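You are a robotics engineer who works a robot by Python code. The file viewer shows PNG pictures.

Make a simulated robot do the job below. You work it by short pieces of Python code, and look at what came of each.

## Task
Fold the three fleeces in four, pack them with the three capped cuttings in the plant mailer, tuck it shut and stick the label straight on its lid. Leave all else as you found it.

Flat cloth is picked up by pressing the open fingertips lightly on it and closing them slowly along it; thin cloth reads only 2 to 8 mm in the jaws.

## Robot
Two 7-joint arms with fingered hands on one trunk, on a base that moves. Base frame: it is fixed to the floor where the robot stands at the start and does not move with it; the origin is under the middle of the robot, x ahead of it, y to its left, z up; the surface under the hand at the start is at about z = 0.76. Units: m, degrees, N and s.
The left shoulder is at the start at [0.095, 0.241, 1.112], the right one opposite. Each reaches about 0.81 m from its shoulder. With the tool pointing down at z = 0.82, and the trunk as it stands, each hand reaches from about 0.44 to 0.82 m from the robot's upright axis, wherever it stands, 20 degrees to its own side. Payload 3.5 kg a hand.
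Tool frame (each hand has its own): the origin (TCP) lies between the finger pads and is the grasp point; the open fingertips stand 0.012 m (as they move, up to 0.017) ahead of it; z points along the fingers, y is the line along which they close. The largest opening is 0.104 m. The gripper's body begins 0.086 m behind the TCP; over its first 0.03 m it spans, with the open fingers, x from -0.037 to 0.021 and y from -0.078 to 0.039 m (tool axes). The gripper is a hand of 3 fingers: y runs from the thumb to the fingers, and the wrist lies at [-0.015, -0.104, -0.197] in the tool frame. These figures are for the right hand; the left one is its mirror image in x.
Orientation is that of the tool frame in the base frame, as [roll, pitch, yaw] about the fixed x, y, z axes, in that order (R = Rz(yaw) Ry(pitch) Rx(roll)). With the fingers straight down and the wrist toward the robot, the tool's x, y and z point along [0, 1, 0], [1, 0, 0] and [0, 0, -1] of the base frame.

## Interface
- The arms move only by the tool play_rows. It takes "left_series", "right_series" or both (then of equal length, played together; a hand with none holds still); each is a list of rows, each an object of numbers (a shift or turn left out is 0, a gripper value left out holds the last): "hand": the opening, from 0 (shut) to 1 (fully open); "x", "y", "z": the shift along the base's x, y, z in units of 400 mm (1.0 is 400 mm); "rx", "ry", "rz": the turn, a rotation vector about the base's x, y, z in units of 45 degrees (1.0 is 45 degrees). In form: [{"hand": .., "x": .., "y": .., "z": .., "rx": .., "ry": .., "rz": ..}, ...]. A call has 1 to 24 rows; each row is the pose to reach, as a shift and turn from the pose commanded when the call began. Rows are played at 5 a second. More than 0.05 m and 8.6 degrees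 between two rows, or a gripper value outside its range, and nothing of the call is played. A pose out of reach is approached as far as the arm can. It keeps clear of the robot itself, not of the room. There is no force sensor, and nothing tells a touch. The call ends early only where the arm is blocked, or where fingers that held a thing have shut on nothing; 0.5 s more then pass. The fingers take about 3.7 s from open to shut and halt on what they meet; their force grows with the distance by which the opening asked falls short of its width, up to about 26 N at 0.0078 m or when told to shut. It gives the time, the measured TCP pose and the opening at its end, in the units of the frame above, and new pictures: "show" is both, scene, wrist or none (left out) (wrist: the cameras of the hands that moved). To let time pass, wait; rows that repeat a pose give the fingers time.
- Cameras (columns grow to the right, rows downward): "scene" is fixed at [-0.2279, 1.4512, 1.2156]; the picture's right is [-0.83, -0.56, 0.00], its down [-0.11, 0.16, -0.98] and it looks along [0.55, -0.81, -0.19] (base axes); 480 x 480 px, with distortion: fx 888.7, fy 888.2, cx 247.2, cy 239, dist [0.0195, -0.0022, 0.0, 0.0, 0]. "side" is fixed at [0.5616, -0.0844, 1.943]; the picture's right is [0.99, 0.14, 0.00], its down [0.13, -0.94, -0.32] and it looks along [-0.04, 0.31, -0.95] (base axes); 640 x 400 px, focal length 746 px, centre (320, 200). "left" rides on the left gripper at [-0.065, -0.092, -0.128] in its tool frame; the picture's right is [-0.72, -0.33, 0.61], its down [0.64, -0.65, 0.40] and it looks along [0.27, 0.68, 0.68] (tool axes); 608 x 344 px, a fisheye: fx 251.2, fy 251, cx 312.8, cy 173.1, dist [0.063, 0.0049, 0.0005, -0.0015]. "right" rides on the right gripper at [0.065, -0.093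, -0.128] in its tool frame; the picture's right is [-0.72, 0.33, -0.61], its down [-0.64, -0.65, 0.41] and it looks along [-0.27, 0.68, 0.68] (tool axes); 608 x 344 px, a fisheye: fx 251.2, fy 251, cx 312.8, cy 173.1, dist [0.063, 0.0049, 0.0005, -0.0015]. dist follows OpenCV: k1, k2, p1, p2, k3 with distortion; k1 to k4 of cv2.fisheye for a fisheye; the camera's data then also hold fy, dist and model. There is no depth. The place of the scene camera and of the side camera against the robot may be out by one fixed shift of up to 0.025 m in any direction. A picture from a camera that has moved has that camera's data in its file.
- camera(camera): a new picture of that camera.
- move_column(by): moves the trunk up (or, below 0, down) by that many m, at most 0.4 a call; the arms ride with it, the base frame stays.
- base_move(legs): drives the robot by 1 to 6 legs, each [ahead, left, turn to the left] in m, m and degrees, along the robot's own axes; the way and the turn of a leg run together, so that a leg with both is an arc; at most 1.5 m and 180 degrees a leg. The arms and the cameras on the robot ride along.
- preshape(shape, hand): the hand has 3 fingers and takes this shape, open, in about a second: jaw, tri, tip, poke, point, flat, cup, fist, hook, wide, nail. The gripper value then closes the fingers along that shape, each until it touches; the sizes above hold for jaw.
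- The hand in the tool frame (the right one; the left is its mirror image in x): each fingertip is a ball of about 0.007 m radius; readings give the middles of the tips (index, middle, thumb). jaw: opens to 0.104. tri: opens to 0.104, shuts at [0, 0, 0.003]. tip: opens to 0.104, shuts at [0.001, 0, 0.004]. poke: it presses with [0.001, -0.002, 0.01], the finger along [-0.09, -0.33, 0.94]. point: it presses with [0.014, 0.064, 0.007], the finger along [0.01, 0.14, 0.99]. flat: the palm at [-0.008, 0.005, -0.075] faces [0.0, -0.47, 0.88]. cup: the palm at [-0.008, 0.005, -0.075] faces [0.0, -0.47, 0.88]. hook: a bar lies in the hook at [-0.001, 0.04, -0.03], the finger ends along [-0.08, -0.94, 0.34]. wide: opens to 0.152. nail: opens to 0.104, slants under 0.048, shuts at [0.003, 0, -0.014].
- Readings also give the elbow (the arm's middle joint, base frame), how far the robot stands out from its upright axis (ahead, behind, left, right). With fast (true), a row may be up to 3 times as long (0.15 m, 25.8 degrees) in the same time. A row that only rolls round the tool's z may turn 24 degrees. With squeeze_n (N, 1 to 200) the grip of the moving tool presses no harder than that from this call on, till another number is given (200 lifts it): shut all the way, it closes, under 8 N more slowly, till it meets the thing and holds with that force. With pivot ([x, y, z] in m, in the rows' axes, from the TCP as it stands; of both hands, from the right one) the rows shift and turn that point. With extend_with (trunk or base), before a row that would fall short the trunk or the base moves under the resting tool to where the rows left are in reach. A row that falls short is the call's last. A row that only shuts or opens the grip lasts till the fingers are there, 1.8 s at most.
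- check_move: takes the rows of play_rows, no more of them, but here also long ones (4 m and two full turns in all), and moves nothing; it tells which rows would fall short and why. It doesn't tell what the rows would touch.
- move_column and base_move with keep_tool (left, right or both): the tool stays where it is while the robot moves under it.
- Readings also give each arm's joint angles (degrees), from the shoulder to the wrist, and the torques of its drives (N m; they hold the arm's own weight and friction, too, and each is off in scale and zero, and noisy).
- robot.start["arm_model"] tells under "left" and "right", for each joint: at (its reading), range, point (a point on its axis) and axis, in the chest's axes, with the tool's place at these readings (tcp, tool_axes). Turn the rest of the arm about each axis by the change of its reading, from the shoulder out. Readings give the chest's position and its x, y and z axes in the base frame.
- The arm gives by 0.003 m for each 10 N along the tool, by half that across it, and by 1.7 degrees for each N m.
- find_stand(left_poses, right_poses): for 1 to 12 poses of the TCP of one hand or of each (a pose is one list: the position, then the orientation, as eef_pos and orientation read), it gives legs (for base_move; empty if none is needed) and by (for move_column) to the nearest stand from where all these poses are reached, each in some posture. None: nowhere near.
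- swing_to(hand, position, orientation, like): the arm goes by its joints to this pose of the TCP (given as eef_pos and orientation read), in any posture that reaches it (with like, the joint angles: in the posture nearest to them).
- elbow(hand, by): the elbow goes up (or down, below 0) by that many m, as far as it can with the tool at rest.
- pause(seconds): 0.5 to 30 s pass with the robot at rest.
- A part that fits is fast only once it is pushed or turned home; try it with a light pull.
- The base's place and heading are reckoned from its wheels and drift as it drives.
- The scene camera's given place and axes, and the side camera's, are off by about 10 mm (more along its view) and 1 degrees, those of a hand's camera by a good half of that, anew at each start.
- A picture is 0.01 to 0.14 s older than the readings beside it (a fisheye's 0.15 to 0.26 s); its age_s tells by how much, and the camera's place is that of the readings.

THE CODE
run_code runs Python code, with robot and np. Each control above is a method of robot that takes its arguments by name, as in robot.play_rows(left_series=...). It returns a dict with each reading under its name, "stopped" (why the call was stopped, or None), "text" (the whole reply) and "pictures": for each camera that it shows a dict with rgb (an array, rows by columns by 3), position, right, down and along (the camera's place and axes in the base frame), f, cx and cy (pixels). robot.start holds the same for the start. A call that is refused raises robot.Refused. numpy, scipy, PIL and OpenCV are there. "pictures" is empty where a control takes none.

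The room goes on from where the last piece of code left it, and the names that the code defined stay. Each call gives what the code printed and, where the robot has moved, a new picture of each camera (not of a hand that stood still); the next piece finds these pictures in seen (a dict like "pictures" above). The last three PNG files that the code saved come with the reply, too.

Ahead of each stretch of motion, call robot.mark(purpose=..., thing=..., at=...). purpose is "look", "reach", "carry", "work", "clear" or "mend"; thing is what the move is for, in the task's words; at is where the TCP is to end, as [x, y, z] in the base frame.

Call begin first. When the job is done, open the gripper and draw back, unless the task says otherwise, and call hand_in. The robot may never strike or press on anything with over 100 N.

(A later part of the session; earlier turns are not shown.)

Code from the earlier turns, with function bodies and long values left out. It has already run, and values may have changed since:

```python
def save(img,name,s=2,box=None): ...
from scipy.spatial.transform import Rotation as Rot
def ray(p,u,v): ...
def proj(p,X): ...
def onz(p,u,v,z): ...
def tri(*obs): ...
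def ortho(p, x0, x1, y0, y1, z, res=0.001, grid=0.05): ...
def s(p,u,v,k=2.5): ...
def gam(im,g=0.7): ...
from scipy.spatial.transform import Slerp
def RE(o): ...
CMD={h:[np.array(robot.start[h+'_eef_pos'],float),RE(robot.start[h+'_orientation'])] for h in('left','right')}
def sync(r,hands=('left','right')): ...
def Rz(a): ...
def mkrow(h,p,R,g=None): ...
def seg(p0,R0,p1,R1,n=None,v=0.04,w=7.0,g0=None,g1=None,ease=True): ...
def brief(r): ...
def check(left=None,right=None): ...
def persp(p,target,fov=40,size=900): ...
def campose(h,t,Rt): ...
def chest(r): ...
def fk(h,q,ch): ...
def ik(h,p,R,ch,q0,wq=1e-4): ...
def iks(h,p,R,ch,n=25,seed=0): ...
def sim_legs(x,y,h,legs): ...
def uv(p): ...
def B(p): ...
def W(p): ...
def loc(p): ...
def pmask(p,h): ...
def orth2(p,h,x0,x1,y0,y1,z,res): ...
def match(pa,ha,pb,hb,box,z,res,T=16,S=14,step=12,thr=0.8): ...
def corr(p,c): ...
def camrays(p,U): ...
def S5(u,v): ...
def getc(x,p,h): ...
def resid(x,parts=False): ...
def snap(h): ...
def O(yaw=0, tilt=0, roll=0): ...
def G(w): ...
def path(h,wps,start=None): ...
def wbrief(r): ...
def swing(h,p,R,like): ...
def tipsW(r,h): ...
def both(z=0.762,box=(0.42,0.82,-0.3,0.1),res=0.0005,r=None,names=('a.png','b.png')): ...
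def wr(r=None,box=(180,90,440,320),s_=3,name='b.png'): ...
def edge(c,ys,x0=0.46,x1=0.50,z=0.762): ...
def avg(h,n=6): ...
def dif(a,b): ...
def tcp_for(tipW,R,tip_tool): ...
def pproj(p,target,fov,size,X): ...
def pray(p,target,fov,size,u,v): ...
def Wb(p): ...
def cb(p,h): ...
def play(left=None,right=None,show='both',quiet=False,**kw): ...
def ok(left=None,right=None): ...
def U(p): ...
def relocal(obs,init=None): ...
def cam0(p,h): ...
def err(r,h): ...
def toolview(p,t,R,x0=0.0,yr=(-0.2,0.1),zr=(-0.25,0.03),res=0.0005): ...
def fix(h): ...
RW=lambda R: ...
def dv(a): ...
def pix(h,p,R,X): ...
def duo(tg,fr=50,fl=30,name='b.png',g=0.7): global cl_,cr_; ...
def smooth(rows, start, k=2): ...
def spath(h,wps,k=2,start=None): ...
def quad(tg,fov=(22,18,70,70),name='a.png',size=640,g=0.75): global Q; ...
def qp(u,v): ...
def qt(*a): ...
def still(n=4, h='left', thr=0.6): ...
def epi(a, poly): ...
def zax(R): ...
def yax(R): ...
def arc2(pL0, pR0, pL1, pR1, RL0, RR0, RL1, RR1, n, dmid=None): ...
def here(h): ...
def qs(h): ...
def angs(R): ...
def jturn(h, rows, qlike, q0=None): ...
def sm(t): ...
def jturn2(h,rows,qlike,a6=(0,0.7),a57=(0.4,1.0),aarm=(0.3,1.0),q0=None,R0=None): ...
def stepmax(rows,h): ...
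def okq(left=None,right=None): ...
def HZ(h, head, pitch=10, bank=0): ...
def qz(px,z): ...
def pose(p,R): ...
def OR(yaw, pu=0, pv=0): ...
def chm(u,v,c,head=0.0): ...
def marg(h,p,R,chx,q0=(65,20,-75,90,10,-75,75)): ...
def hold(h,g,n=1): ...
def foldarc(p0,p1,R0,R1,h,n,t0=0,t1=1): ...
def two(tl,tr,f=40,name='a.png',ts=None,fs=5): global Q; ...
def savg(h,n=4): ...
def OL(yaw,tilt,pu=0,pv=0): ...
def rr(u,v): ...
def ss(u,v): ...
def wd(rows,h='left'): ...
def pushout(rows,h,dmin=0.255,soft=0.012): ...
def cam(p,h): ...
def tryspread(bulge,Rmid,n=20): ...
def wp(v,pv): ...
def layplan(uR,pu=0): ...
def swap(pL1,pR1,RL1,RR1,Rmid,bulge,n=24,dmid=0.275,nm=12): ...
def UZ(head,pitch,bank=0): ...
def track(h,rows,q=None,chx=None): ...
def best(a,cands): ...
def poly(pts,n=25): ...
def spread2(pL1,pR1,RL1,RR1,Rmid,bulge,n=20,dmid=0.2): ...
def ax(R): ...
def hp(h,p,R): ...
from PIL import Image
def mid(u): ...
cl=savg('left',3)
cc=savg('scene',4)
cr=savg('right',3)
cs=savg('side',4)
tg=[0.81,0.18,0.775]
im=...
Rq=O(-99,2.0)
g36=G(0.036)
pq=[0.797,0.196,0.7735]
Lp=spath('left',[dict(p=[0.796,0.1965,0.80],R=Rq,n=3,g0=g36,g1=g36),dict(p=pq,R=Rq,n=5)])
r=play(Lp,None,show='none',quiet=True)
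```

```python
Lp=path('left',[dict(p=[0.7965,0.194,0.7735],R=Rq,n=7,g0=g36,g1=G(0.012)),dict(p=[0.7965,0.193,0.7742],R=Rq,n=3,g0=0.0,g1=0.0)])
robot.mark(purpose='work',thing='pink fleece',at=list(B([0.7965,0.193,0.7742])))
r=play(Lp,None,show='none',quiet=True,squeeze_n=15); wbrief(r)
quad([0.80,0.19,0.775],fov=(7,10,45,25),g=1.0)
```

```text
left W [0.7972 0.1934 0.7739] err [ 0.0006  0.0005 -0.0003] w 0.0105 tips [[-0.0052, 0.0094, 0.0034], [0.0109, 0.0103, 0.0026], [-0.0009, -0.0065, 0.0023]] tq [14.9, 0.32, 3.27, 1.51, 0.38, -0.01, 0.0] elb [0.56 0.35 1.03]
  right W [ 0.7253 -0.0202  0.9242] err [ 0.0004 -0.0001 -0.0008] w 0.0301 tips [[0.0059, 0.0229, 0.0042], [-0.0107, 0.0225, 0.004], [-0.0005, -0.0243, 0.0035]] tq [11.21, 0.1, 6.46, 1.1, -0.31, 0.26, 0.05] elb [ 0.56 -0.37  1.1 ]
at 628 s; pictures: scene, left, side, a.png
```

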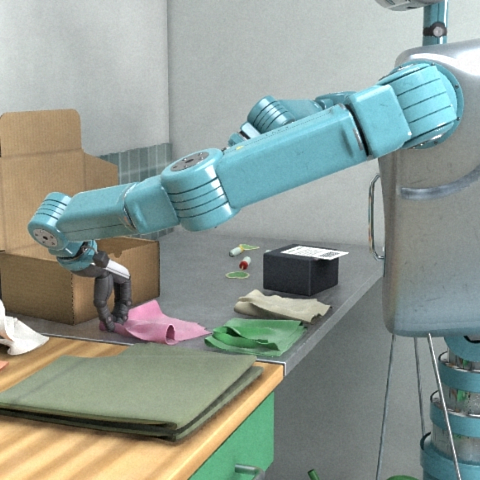

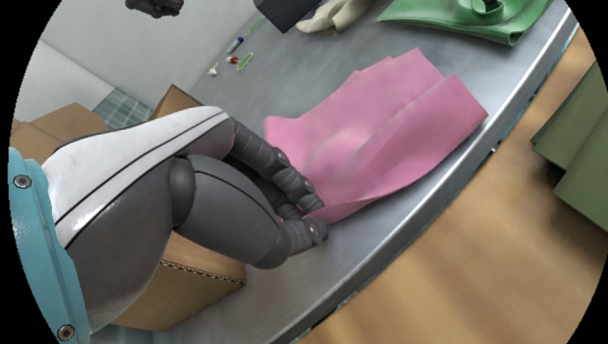

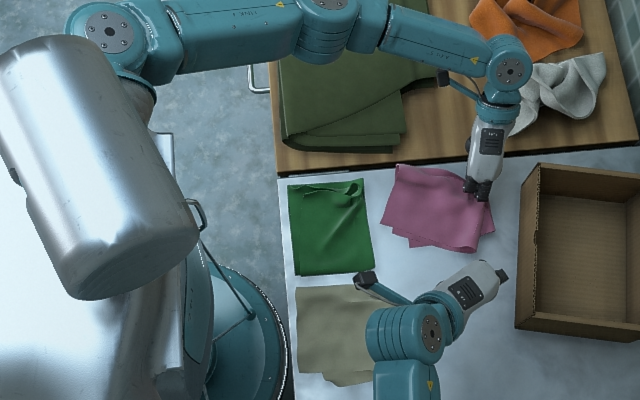

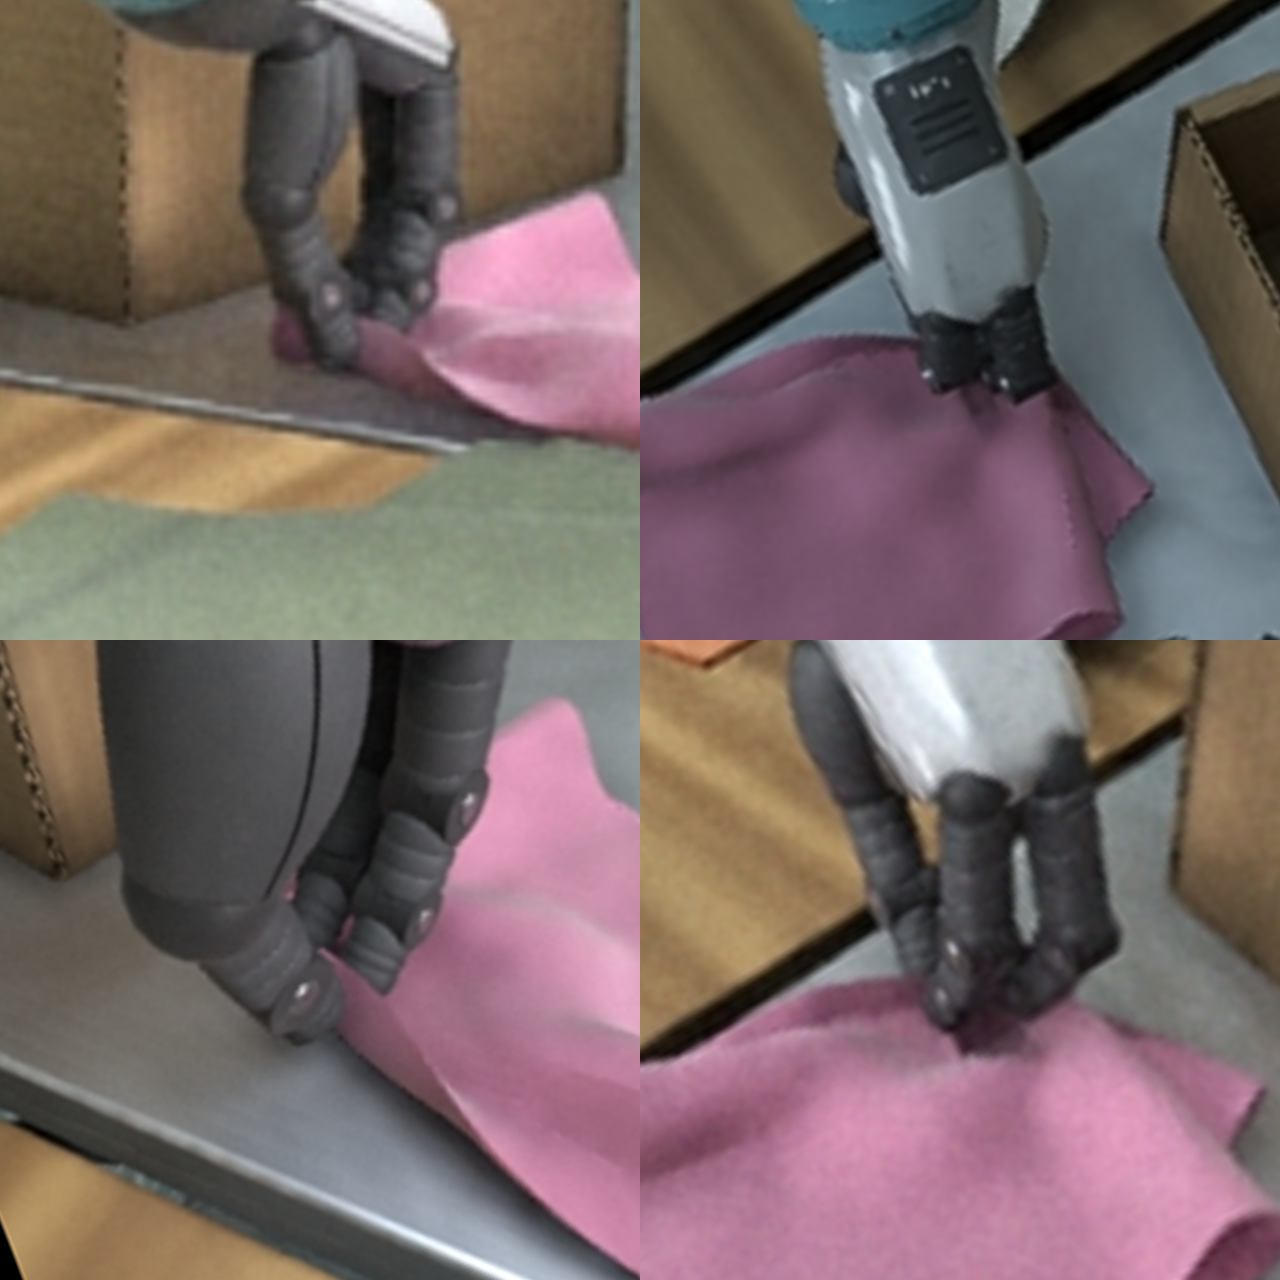

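```python
print(ax(OL(-92,0,40,0)).round(2))
Lp=spath('left',[dict(p=[0.79,0.182,0.81],R=OL(-98,0,6,0),n=4),dict(p=[0.765,0.16,0.88],R=OL(-96,0,24,0),n=5),dict(p=[0.755,0.16,0.97],R=OL(-94,0,40,0),n=5),dict(p=[0.755,0.175,1.085],R=OL(-92,0,44,0),n=6)])
print(okq(Lp,None),np.round(wd(Lp,'left'),2),track('left',Lp)[-1])
```

```text
[[ 0.77 -0.03  0.64]
 [-0.03 -1.   -0.02]
 [ 0.64 -0.   -0.77]]
(True, '') [0.55 0.54 0.53 0.52 0.5  0.48 0.46 0.44 0.42 0.4  0.39 0.37 0.36 0.35
 0.35 0.34 0.34 0.34 0.34 0.35] (array([ 92.6081,  54.8154, -62.221 , 118.4684, -97.647 ,  58.9741,
       137.5106]), np.float64(4.7079388478721633e-07), array([0.4901, 0.4973, 1.1368]), array([0.6315, 0.2789, 1.24  ]))
at 628 s; pictures: scene, side
```

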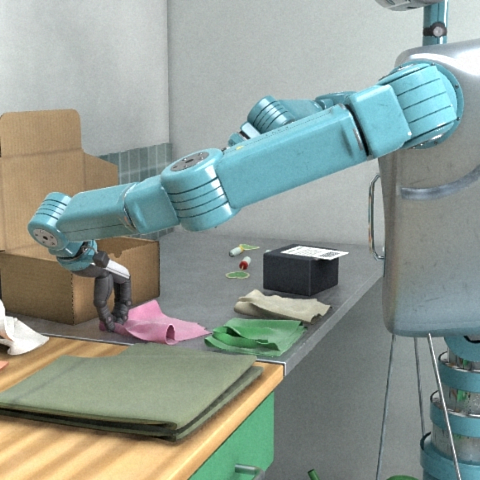

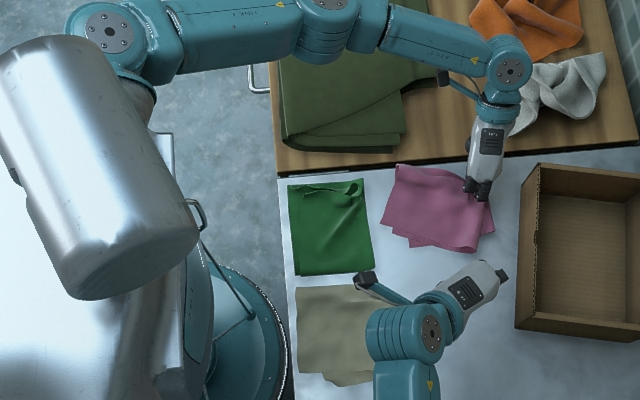

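```python
Lp=spath('left',[dict(p=[0.79,0.182,0.81],R=OL(-98,0,6,0),n=4),dict(p=[0.765,0.16,0.88],R=OL(-96,0,24,0),n=5),dict(p=[0.755,0.165,0.97],R=OL(-94,0,40,0),n=5),dict(p=[0.755,0.175,1.02],R=OL(-92,0,44,0),n=4)])
robot.mark(purpose='carry',thing='pink fleece',at=list(B([0.755,0.175,1.02])))
r=play(Lp,None,show='none',quiet=True); wbrief(r)
quad([0.755,0.17,0.93],fov=(12,16,70,55),g=0.85)
```

```text
left W [0.7562 0.1751 1.0188] err [ 0.0011  0.0004 -0.0012] w 0.0055 tips [[-0.0071, 0.0075, 0.0033], [0.0111, 0.0066, 0.0017], [-0.0014, -0.0054, 0.0008]] tq [11.06, 1.56, 6.18, 0.7, -0.16, -0.66, 0.09] elb [0.48 0.5  1.11]
  right W [ 0.7256 -0.0202  0.924 ] err [ 0.0007 -0.     -0.001 ] w 0.0301 tips [[0.0059, 0.0229, 0.0042], [-0.0107, 0.0225, 0.004], [-0.0005, -0.0243, 0.0035]] tq [11.03, -0.1, 6.22, 0.86, -0.34, 0.22, 0.05] elb [ 0.56 -0.37  1.1 ]
at 633 s; pictures: scene, left, side, a.png
```

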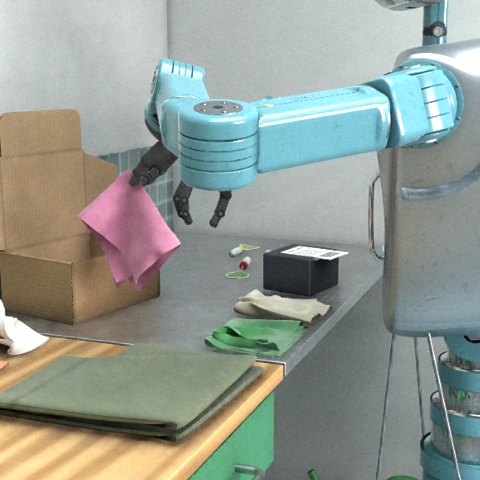

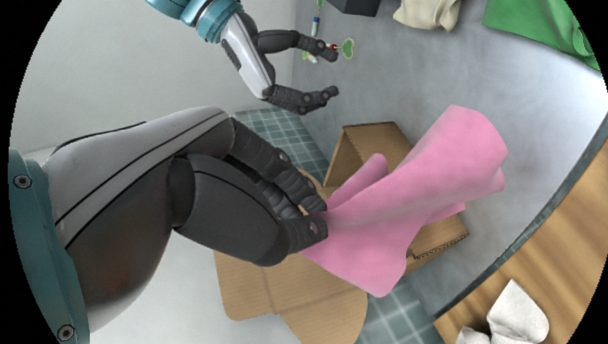

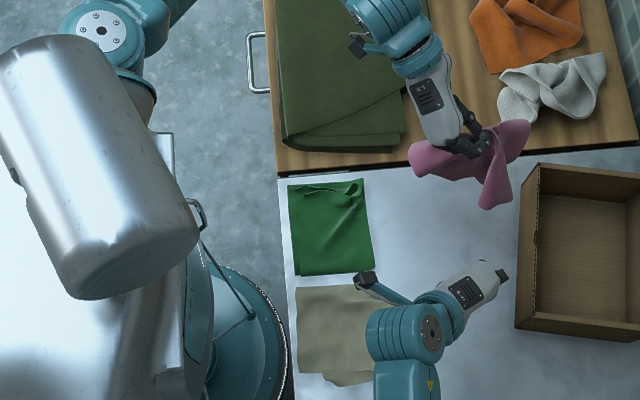

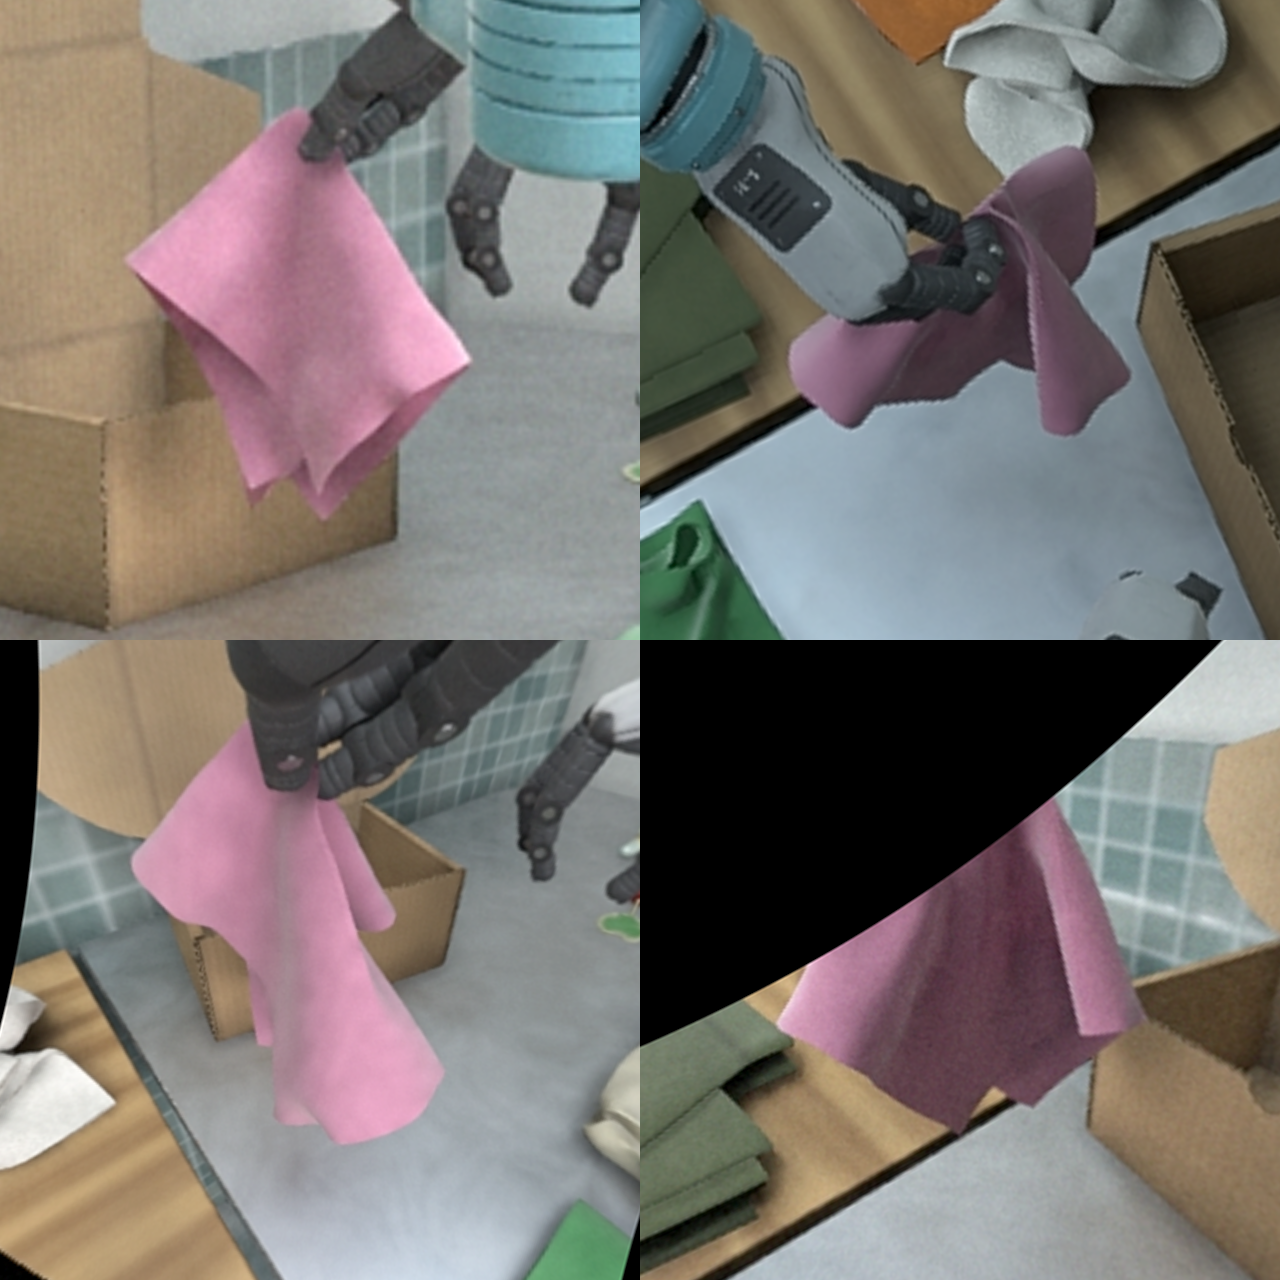

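```python
Lp=spath('left',[dict(p=[0.752,0.25,1.035],R=OL(-92,0,52,0),n=5),dict(p=[0.75,0.30,1.04],R=OL(-92,0,60,0),n=5),dict(p=[0.75,0.30,1.04],R=OL(-92,0,60,0),n=4)])
Rw_=O(-12.5,5)
Rp=spath('right',[dict(p=[0.785,0.005,0.925],R=O(5,6),n=5),dict(p=[0.846,0.04,0.900],R=Rw_,n=5),dict(p=[0.849,0.04,0.852],R=Rw_,n=4)])
print(okq(Lp,Rp),np.round(wd(Rp,'right')[-1],3),np.round(wd(Lp,'left')[-1],3),track('left',Lp)[-1])
robot.mark(purpose='reach',thing='plant mailer',at=list(B([0.849,0.04,0.852])))
r=play(Lp[:10],Rp[:10],show='none',quiet=True); wbrief(r); print(tipsW(r,'right'))
quad([0.82,0.12,0.90],fov=(16,20,80,70),g=0.85)
```

```text
(True, '') 0.516 0.323 (array([ 77.5342,  83.0659, -64.7448, 124.2134, -87.9955,  28.5896,
       104.9125]), np.float64(1.3353458171187686e-10), array([0.3575, 0.5607, 1.1364]), array([0.5885, 0.4039, 1.1549]))
  left W [0.7509 0.2969 1.0388] err [ 0.0005  0.0008 -0.0008] w 0.0055 tips [[-0.0071, 0.0075, 0.0033], [0.0111, 0.0066, 0.0017], [-0.0014, -0.0054, 0.0008]] tq [7.98, 2.66, 5.84, 0.4, -0.03, -0.71, 0.09] elb [0.36 0.56 1.14]
  right W [0.8421 0.0371 0.8963] err [ 0.0004 -0.0002 -0.0011] w 0.0301 tips [[0.0059, 0.0229, 0.0042], [-0.0107, 0.0225, 0.004], [-0.0005, -0.0243, 0.0035]] tq [13.87, -1.31, 5.62, 1.34, -0.52, 0.1, 0.03] elb [ 0.6  -0.21  1.09]
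[[0.866  0.0383 0.8941]
 [0.8623 0.0221 0.8943]
 [0.8186 0.0413 0.8907]]
at 637 s; pictures: scene, right, left, side, a.png
```

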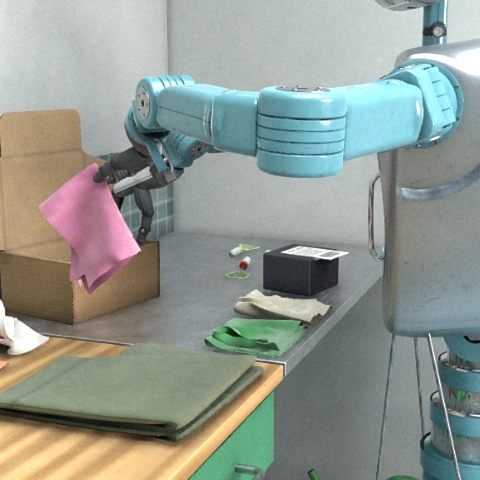

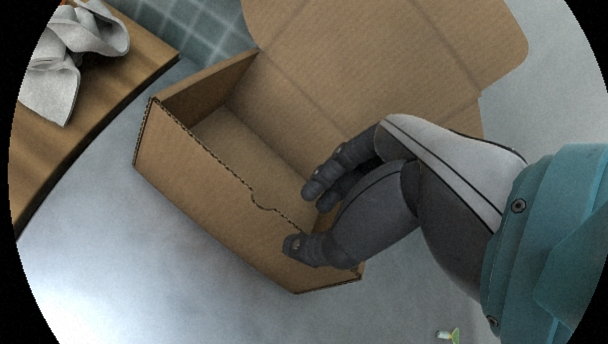

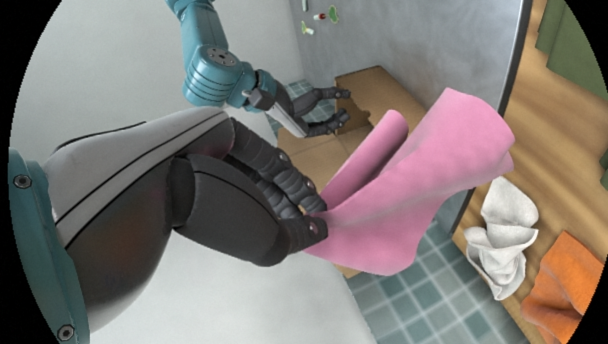

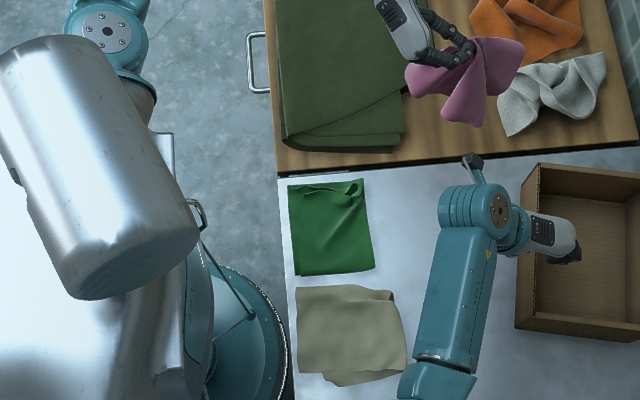

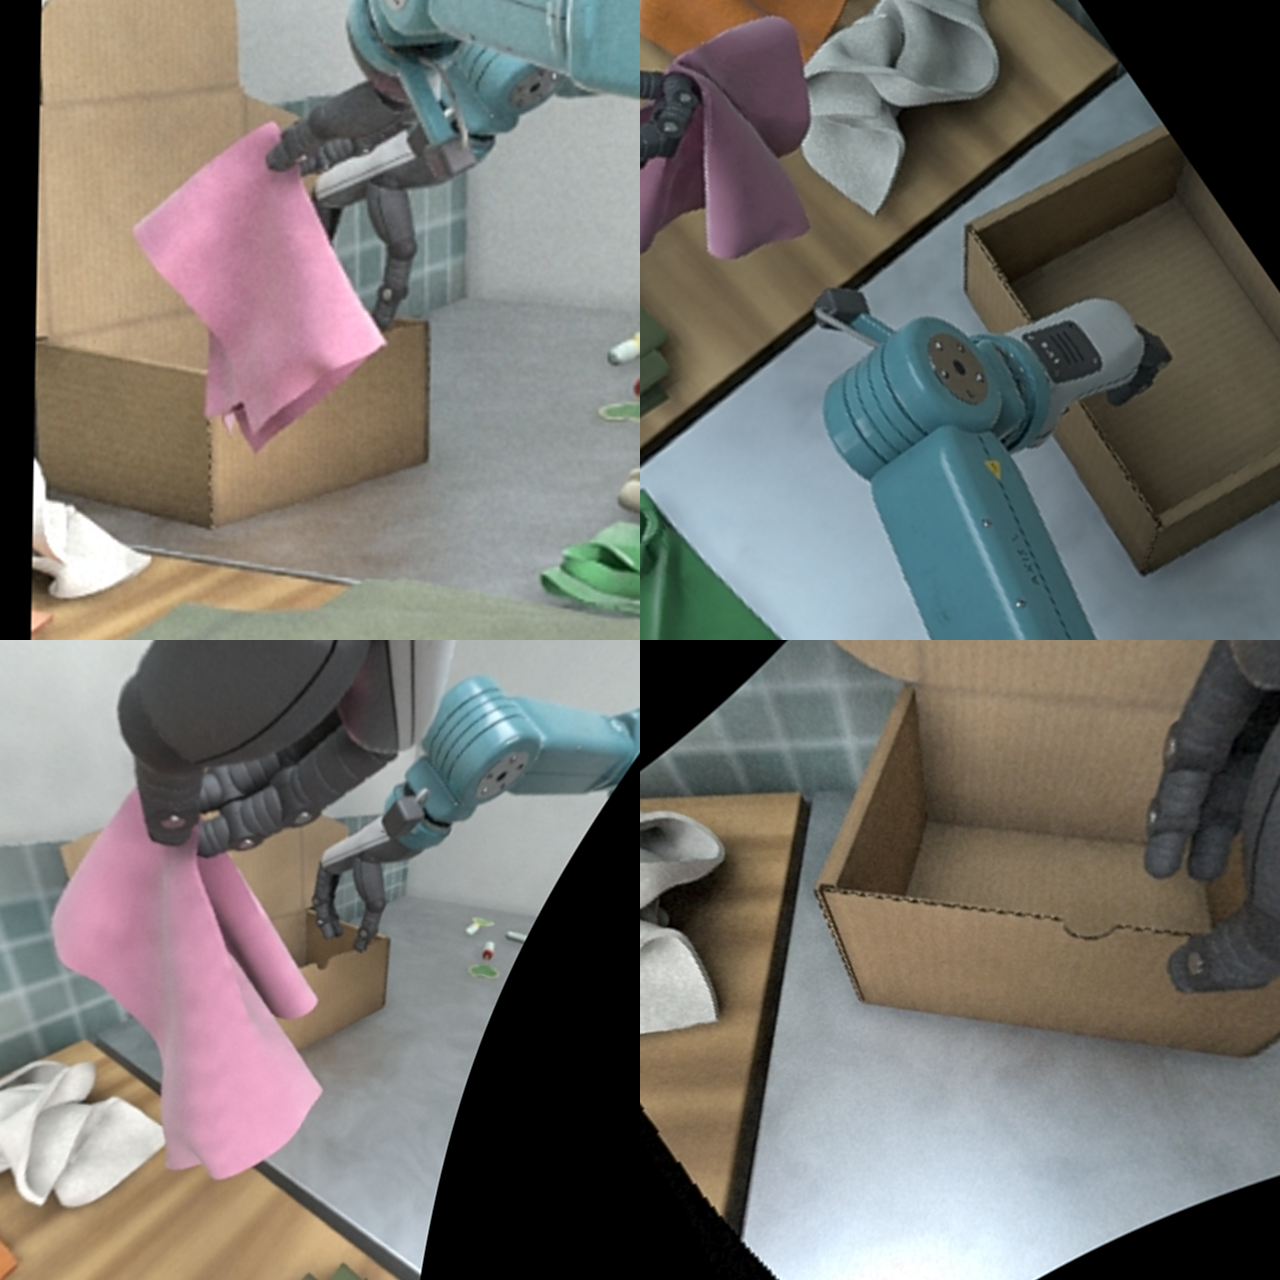

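```python
Rp=spath('right',[dict(p=[0.850,0.046,0.853],R=Rw_,n=4),dict(p=[0.830,0.046,0.850],R=Rw_,n=3)],k=1)
N=16
for i in range(1,N+1):
    s=i/N; e=0.5*s+0.5*(3*s*s-2*s**3)
    Rp.append((np.array(B([0.830+(0.668-0.830)*e,0.046-0.004*e,0.850])),O(-12.5+11*e,5),None))
print(okq(None,Rp))
robot.mark(purpose='work',thing='plant mailer',at=list(B([0.668,0.042,0.85])))
r=play(None,Rp,show='none',quiet=True); wbrief(r)
quad([0.76,0.06,0.85],fov=(18,22,80,90),g=0.8)
```

```text
(True, '')
  left W [0.751  0.297  1.0386] err [ 0.0006  0.0009 -0.001 ] w 0.0055 tips [[-0.0071, 0.0075, 0.0033], [0.0111, 0.0066, 0.0017], [-0.0014, -0.0054, 0.0008]] tq [7.94, 2.74, 5.93, 0.32, 0.03, -0.76, 0.05] elb [0.36 0.56 1.14]
  right W [0.6683 0.0421 0.8491] err [ 0.0003  0.0002 -0.0009] w 0.0312 tips [[0.0059, 0.0229, 0.0042], [-0.0107, 0.0225, 0.004], [-0.0005, -0.0243, 0.0035]] tq [10.36, -1.29, 5.3, 2.53, -0.32, -0.01, 0.01] elb [ 0.58 -0.25  1.04]
at 643 s; pictures: scene, right, side, a.png
```

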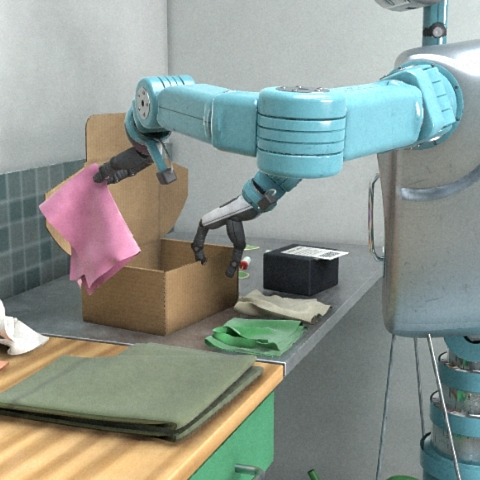

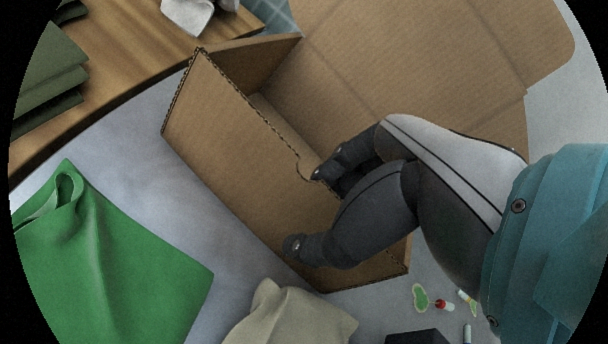

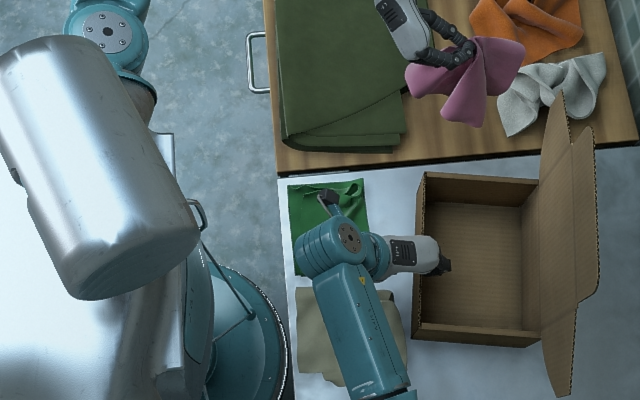

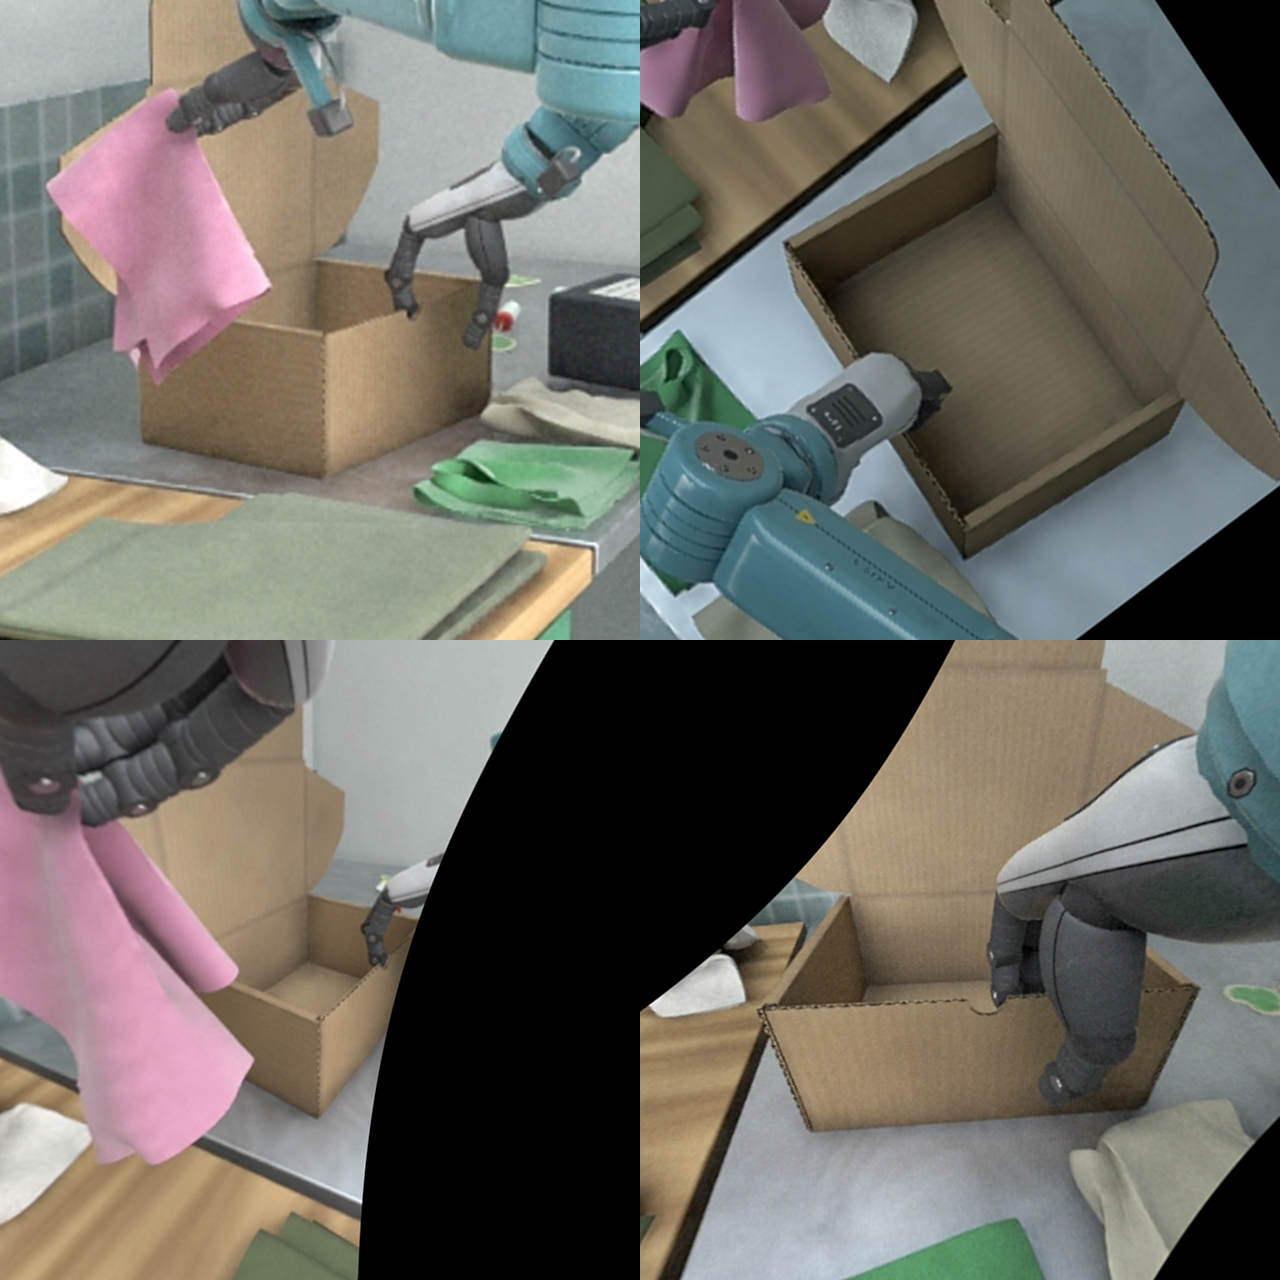

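```python
print('FL',qt((785,245),(325,337),(320,1020),(762,1009)),'FR',qt((964,529),(1197,987)))
print('BL',qz((993,122),0.87),qz((998,134),0.87),'BR',qz((1183,400),0.87),qz((1172,388),0.87))
print('floor BL',qz((995,195),0.764),'floor FL',qz((822,298),0.764))
print('bottom FR',qz((966,558),0.76),'BR',qz((1172,430),0.76),'FL',qt((328,477),(320,1117),(810,1130)))
print('spine tip',qt((270,288),(253,1058)),'T tip',qt((745,121),(225,990)))
print('apex',qt((172,90),(0,760)))
print('bottom',qt((157,383),(150,1165)))
```

```text
FL (array([0.7034, 0.1782, 0.8688]), [0.0015, 0.004, 0.0043, 0.0017]) FR (array([ 0.6622, -0.054 ,  0.871 ]), [0.0019, 0.0019])
BL [0.8727 0.1495 0.87  ] [0.869  0.1402 0.87  ] BR [ 0.8292 -0.0882  0.87  ] [ 0.8295 -0.0772  0.87  ]
floor BL [0.8675 0.1384 0.764 ] floor FL [0.7135 0.1637 0.764 ]
bottom FR [ 0.6625 -0.0554  0.76  ] BR [ 0.8393 -0.0866  0.76  ] FL (array([0.7025, 0.1795, 0.7631]), [0.0058, 0.0045, 0.0016])
spine tip (array([0.6928, 0.2835, 0.9256]), [0.0027, 0.0027]) T tip (array([0.7336, 0.245 , 0.9278]), [0.0045, 0.0045])
apex (array([0.7443, 0.3169, 1.0524]), [0.0055, 0.0055])
bottom (array([0.7532, 0.3156, 0.8577]), [0.006, 0.006])
at 643 s; pictures: none, as the robot has not moved
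```

```python
BX=dict(o=np.array([0.6826,0.0625]),yaw=-10.0)
def bx(a,b,z):
    t=np.radians(BX['yaw']); return [BX['o'][0]+a*np.cos(t)-b*np.sin(t),BX['o'][1]+a*np.sin(t)+b*np.cos(t),z]
def xb(p):
    t=np.radians(BX['yaw']); d=np.array(p[:2])-BX['o']; return np.array([d[0]*np.cos(t)+d[1]*np.sin(t),-d[0]*np.sin(t)+d[1]*np.cos(t),p[2]])
RLt=UZ(-90,80); print(ax(RLt).round(2)); RRt=OL(0,0,0,55); print(ax(RRt).round(2))
Sl=Slerp([0,1],Rot.concatenate([CMD['left'][1] if isinstance(CMD['left'],(tuple,list)) else CMD['left']['R'],RLt]))
Lp=spath('left',[dict(p=[0.72,0.28,1.055],R=Sl(0.3),n=5),dict(p=[0.665,0.215,1.07],R=Sl(0.75),n=6),dict(p=[0.65,0.18,1.07],R=RLt,n=5)])
Rp=spath('right',[dict(p=[0.673,0.042,0.895],R=O(-1.5,5),n=4,g0=G(0.03),g1=G(0.03)),dict(p=[0.66,-0.01,0.975],R=OL(0,2,0,25),n=6,g0=G(0.03),g1=G(0.07)),dict(p=[0.65,-0.01,1.06],R=RRt,n=6,g0=G(0.07),g1=G(0.10))])
print(okq(Lp,Rp),stepmax(Lp,'left'),stepmax(Rp,'right'),np.round(wd(Rp,'right'),2),np.round(wd(Lp,'left')[-1],3))
print(track('left',Lp)[-1]);print(track('right',Rp)[-1])
```

```text
[[ 0.   -0.98  0.17]
 [-1.   -0.   -0.  ]
 [ 0.   -0.17 -0.98]]
[[ 0.    0.57  0.82]
 [ 1.   -0.   -0.  ]
 [ 0.    0.82 -0.57]]
(True, '') (7.4, np.float64(0.014)) (5.0, np.float64(0.016)) [0.36 0.36 0.36 0.35 0.34 0.32 0.31 0.29 0.28 0.27 0.27 0.26 0.26 0.25
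 0.25 0.25] 0.476
(array([111.2533,  30.708 , -84.606 ,  81.8042, -43.7827, 114.9994,
        61.3032]), np.float64(4.357547403201527e-06), array([0.565 , 0.3955, 1.2039]), array([0.7545, 0.1994, 1.2669]))
(array([ 71.8677,  51.7824, -55.803 , 141.3532,  49.36  , -59.5381,
       108.1568]), np.float64(9.95859783499681e-07), array([ 0.4917, -0.4378,  1.0654]), array([ 0.5456, -0.1802,  1.1607]))
at 643 s; pictures: scene, side
```

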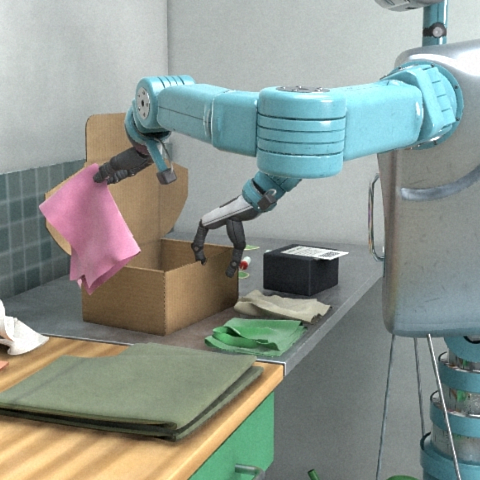

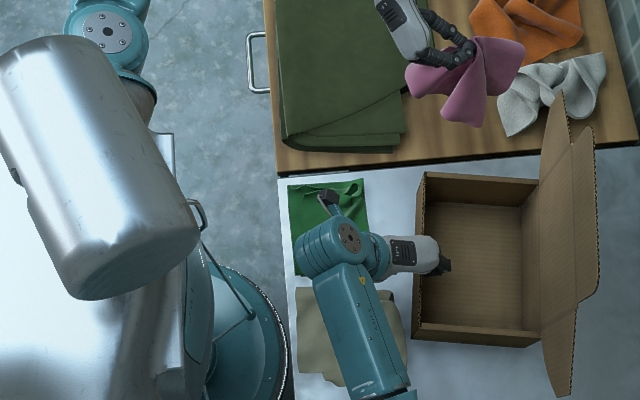

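```python
RLt=UZ(-76,78); RRt=Rz(14)*OL(0,0,0,55) if hasattr(Rz(14),'as_matrix') else None
print(type(Rz(14)))
def RzW(d): return Rot.from_euler('z',d,degrees=True)
RRt=RzW(14)*OL(0,0,0,55); print(ax(RRt).round(2))
R0l=OL(-92,0,60,0)
Sl=Slerp([0,1],Rot.concatenate([R0l,RLt]))
Lp=spath('left',[dict(p=[0.725,0.28,1.055],R=Sl(0.3),n=5),dict(p=[0.688,0.215,1.075],R=Sl(0.75),n=6),dict(p=[0.675,0.185,1.075],R=RLt,n=5)])
Rp=spath('right',[dict(p=[0.673,0.042,0.895],R=O(-1.5,5),n=4,g0=G(0.03),g1=G(0.03)),dict(p=[0.695,0.01,0.975],R=RzW(6)*OL(0,2,0,25),n=6,g0=G(0.03),g1=G(0.07)),dict(p=[0.715,0.02,1.06],R=RRt,n=6,g0=G(0.07),g1=G(0.10))])
print(okq(Lp,Rp),stepmax(Lp,'left'),stepmax(Rp,'right'),np.round(wd(Rp,'right'),2))
print(track('left',Lp)[-1]);print(track('right',Rp)[-1])
robot.mark(purpose='reach',thing='pink fleece',at=list(B([0.715,0.02,1.06])))
r=play(Lp,Rp,show='none',quiet=True); wbrief(r)
quad([0.68,0.16,0.99],fov=(12,17,70,55),g=0.9)
```

```text
<class 'scipy.spatial.transform._rotation.Rotation'>
[[-0.14  0.56  0.82]
 [ 0.97  0.24 -0.  ]
 [-0.2   0.79 -0.57]]
(True, '') (6.5, np.float64(0.013)) (5.2, np.float64(0.015)) [0.36 0.36 0.36 0.35 0.34 0.34 0.33 0.32 0.32 0.32 0.32 0.33 0.33 0.34
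 0.35 0.36]
(array([104.0167,  31.8407, -72.1065,  77.4106, -49.3865, 114.9998,
        72.0984]), np.float64(1.9556463325053326e-06), array([0.5661, 0.4019, 1.1755]), array([0.7701, 0.2357, 1.2711]))
(array([ 75.9812,  42.3317, -57.6959, 116.0141,  73.2157, -48.8145,
        74.4169]), np.float64(2.022209806559667e-06), array([ 0.5276, -0.4004,  1.0645]), array([ 0.6548, -0.1704,  1.1607]))
  left W [0.6755 0.1851 1.0745] err [ 0.0004  0.0002 -0.0005] w 0.0051 tips [[-0.0076, 0.0072, 0.0021], [0.0111, 0.0066, 0.0017], [0.0001, -0.0047, 0.0006]] tq [14.38, -0.27, 5.31, -0.03, 0.47, 0.03, 0.06] elb [0.56 0.41 1.2 ]
  right W [0.7153 0.0197 1.0594] err [ 0.0004 -0.0002 -0.0006] w 0.0985 tips [[0.0059, 0.0556, 0.0033], [-0.0105, 0.0568, 0.0042], [-0.0003, -0.0581, 0.0021]] tq [10.63, 0.59, 5.98, 1.41, -0.01, 0.83, 0.05] elb [ 0.53 -0.4   1.07]
at 647 s; pictures: scene, right, left, side, a.png
```

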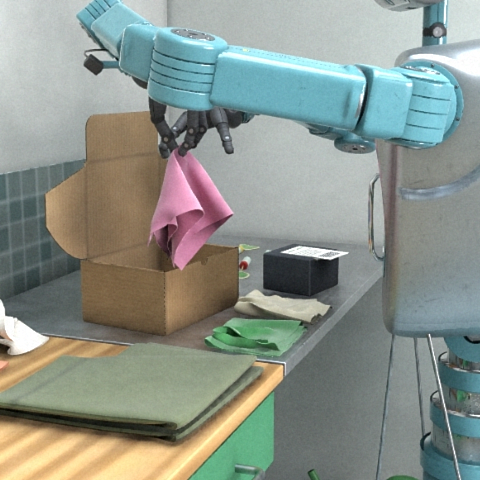

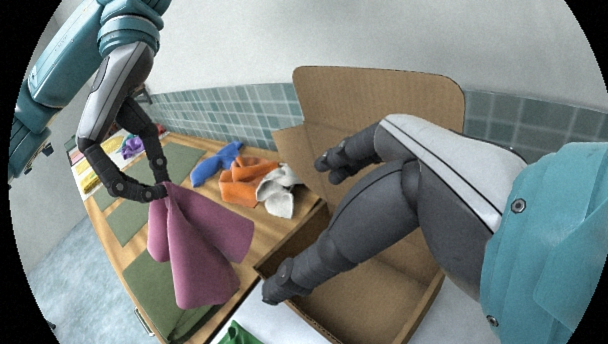

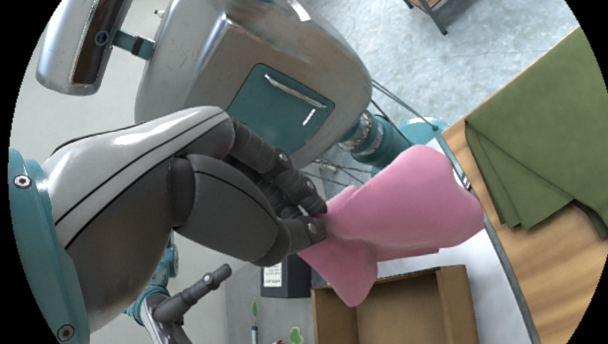

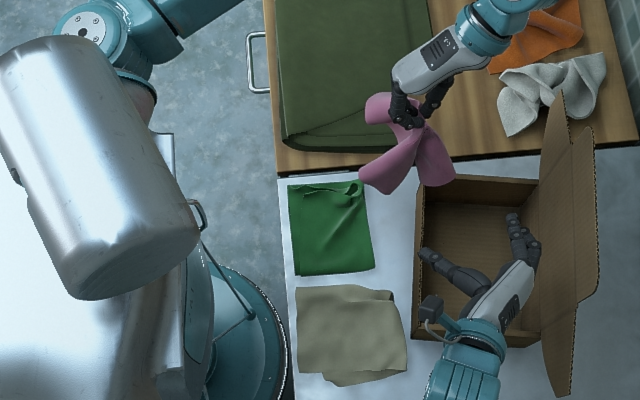

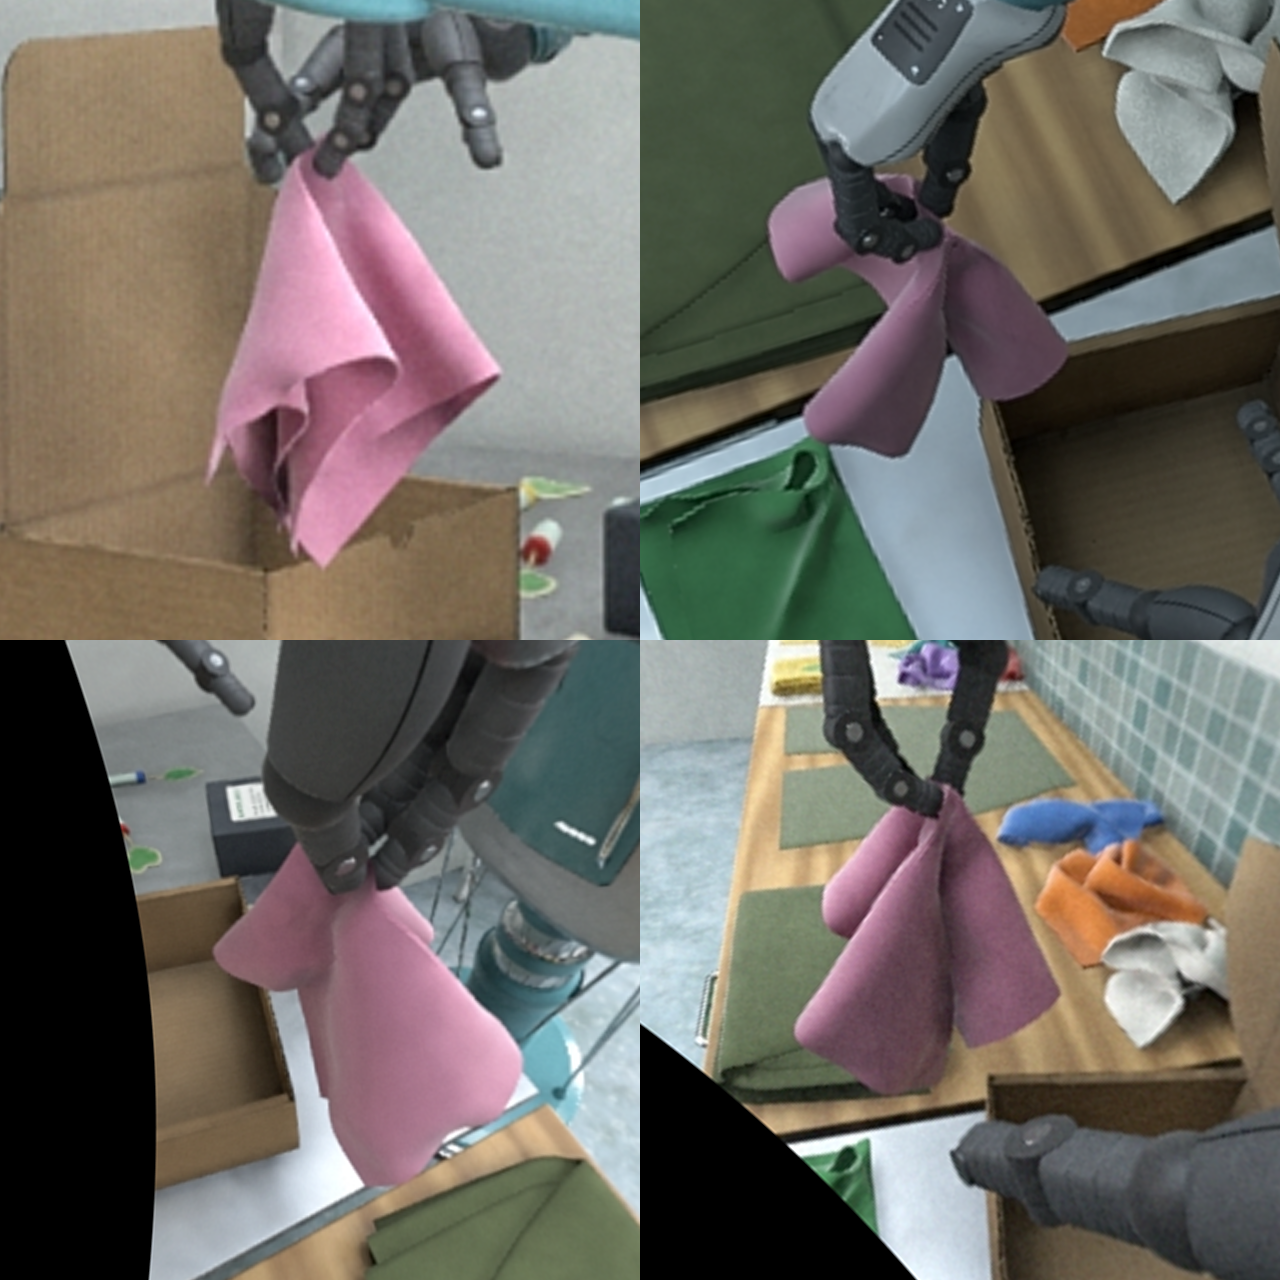

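```python
Tt=qt((500,373),(805,420),(795,1035)); T2=qt((905,455),(890,1092)); Bt=qt((1068,350),(1060,992),(214,950)); B2=qt((1005,400),(968,1046)); Ap=qt((947,785),(945,222)); Sp=qt((396,362),(790,282),(835,935))
for n,x in zip(('Tt','T2','Bt','B2','Ap','Sp'),(Tt,T2,Bt,B2,Ap,Sp)): print(n,x,np.round(np.linalg.norm(x[0]-Ap[0]),3))
```

```text
Tt (array([0.5935, 0.1482, 0.9677]), [0.001, 0.0023, 0.0025]) 0.142
T2 (array([0.6358, 0.1255, 0.9357]), [0.0007, 0.0007]) 0.157
Bt (array([0.7246, 0.1271, 0.987 ]), [0.003, 0.002, 0.0035]) 0.113
B2 (array([0.6815, 0.1205, 0.9686]), [0.0052, 0.0052]) 0.122
Ap (array([0.6771, 0.1704, 1.0803]), [0.0005, 0.0005]) 0.0
Sp (array([0.6163, 0.2136, 0.9797]), [0.003, 0.0033, 0.004]) 0.125
at 647 s; pictures: none, as the robot has not moved
```

```python
RRc=RzW(-13)*OL(0,0,0,55); zc=ax(RRc)[2]; print(zc)
pc=np.array([0.673,0.169,1.005])
Rp=spath('right',[dict(p=list(pc-0.075*zc),R=RzW(-9)*OL(0,0,0,55),n=5,g0=G(0.10),g1=1.0),dict(p=list(pc-0.035*zc),R=RRc,n=3),dict(p=list(pc),R=RRc,n=4)])
print(okq(None,Rp),np.round(wd(Rp,'right'),2))
robot.mark(purpose='reach',thing='pink fleece',at=list(B(pc)))
r=play(None,Rp,show='none',quiet=True); wbrief(r); print(tipsW(r,'right'))
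quad([0.675,0.16,1.0],fov=(10,14,65,70),g=0.9)
```

```text
[ 0.1843  0.7982 -0.5736]
(True, '') [0.34 0.32 0.3  0.29 0.29 0.3  0.3  0.31 0.32 0.33 0.33 0.34]
  left W [0.6758 0.1852 1.0741] err [ 0.0007  0.0004 -0.0009] w 0.0051 tips [[-0.0076, 0.0072, 0.0021], [0.0111, 0.0066, 0.0017], [0.0001, -0.0047, 0.0006]] tq [14.56, -0.52, 5.17, -0.34, 0.54, 0.07, 0.04] elb [0.56 0.41 1.2 ]
  right W [0.6727 0.1689 1.0041] err [-0.0002 -0.0002 -0.0009] w 0.0982 tips [[0.0058, 0.0569, 0.0031], [-0.0113, 0.0598, 0.0041], [-0.0005, -0.0593, 0.0015]] tq [9.89, -2.76, 5.34, 2.68, -0.63, 0.21, 0.02] elb [ 0.57 -0.23  1.01]
[[0.7295 0.1616 1.0071]
 [0.7302 0.1521 0.9925]
 [0.6152 0.1834 1.0028]]
at 651 s; pictures: scene, right, side, a.png
```

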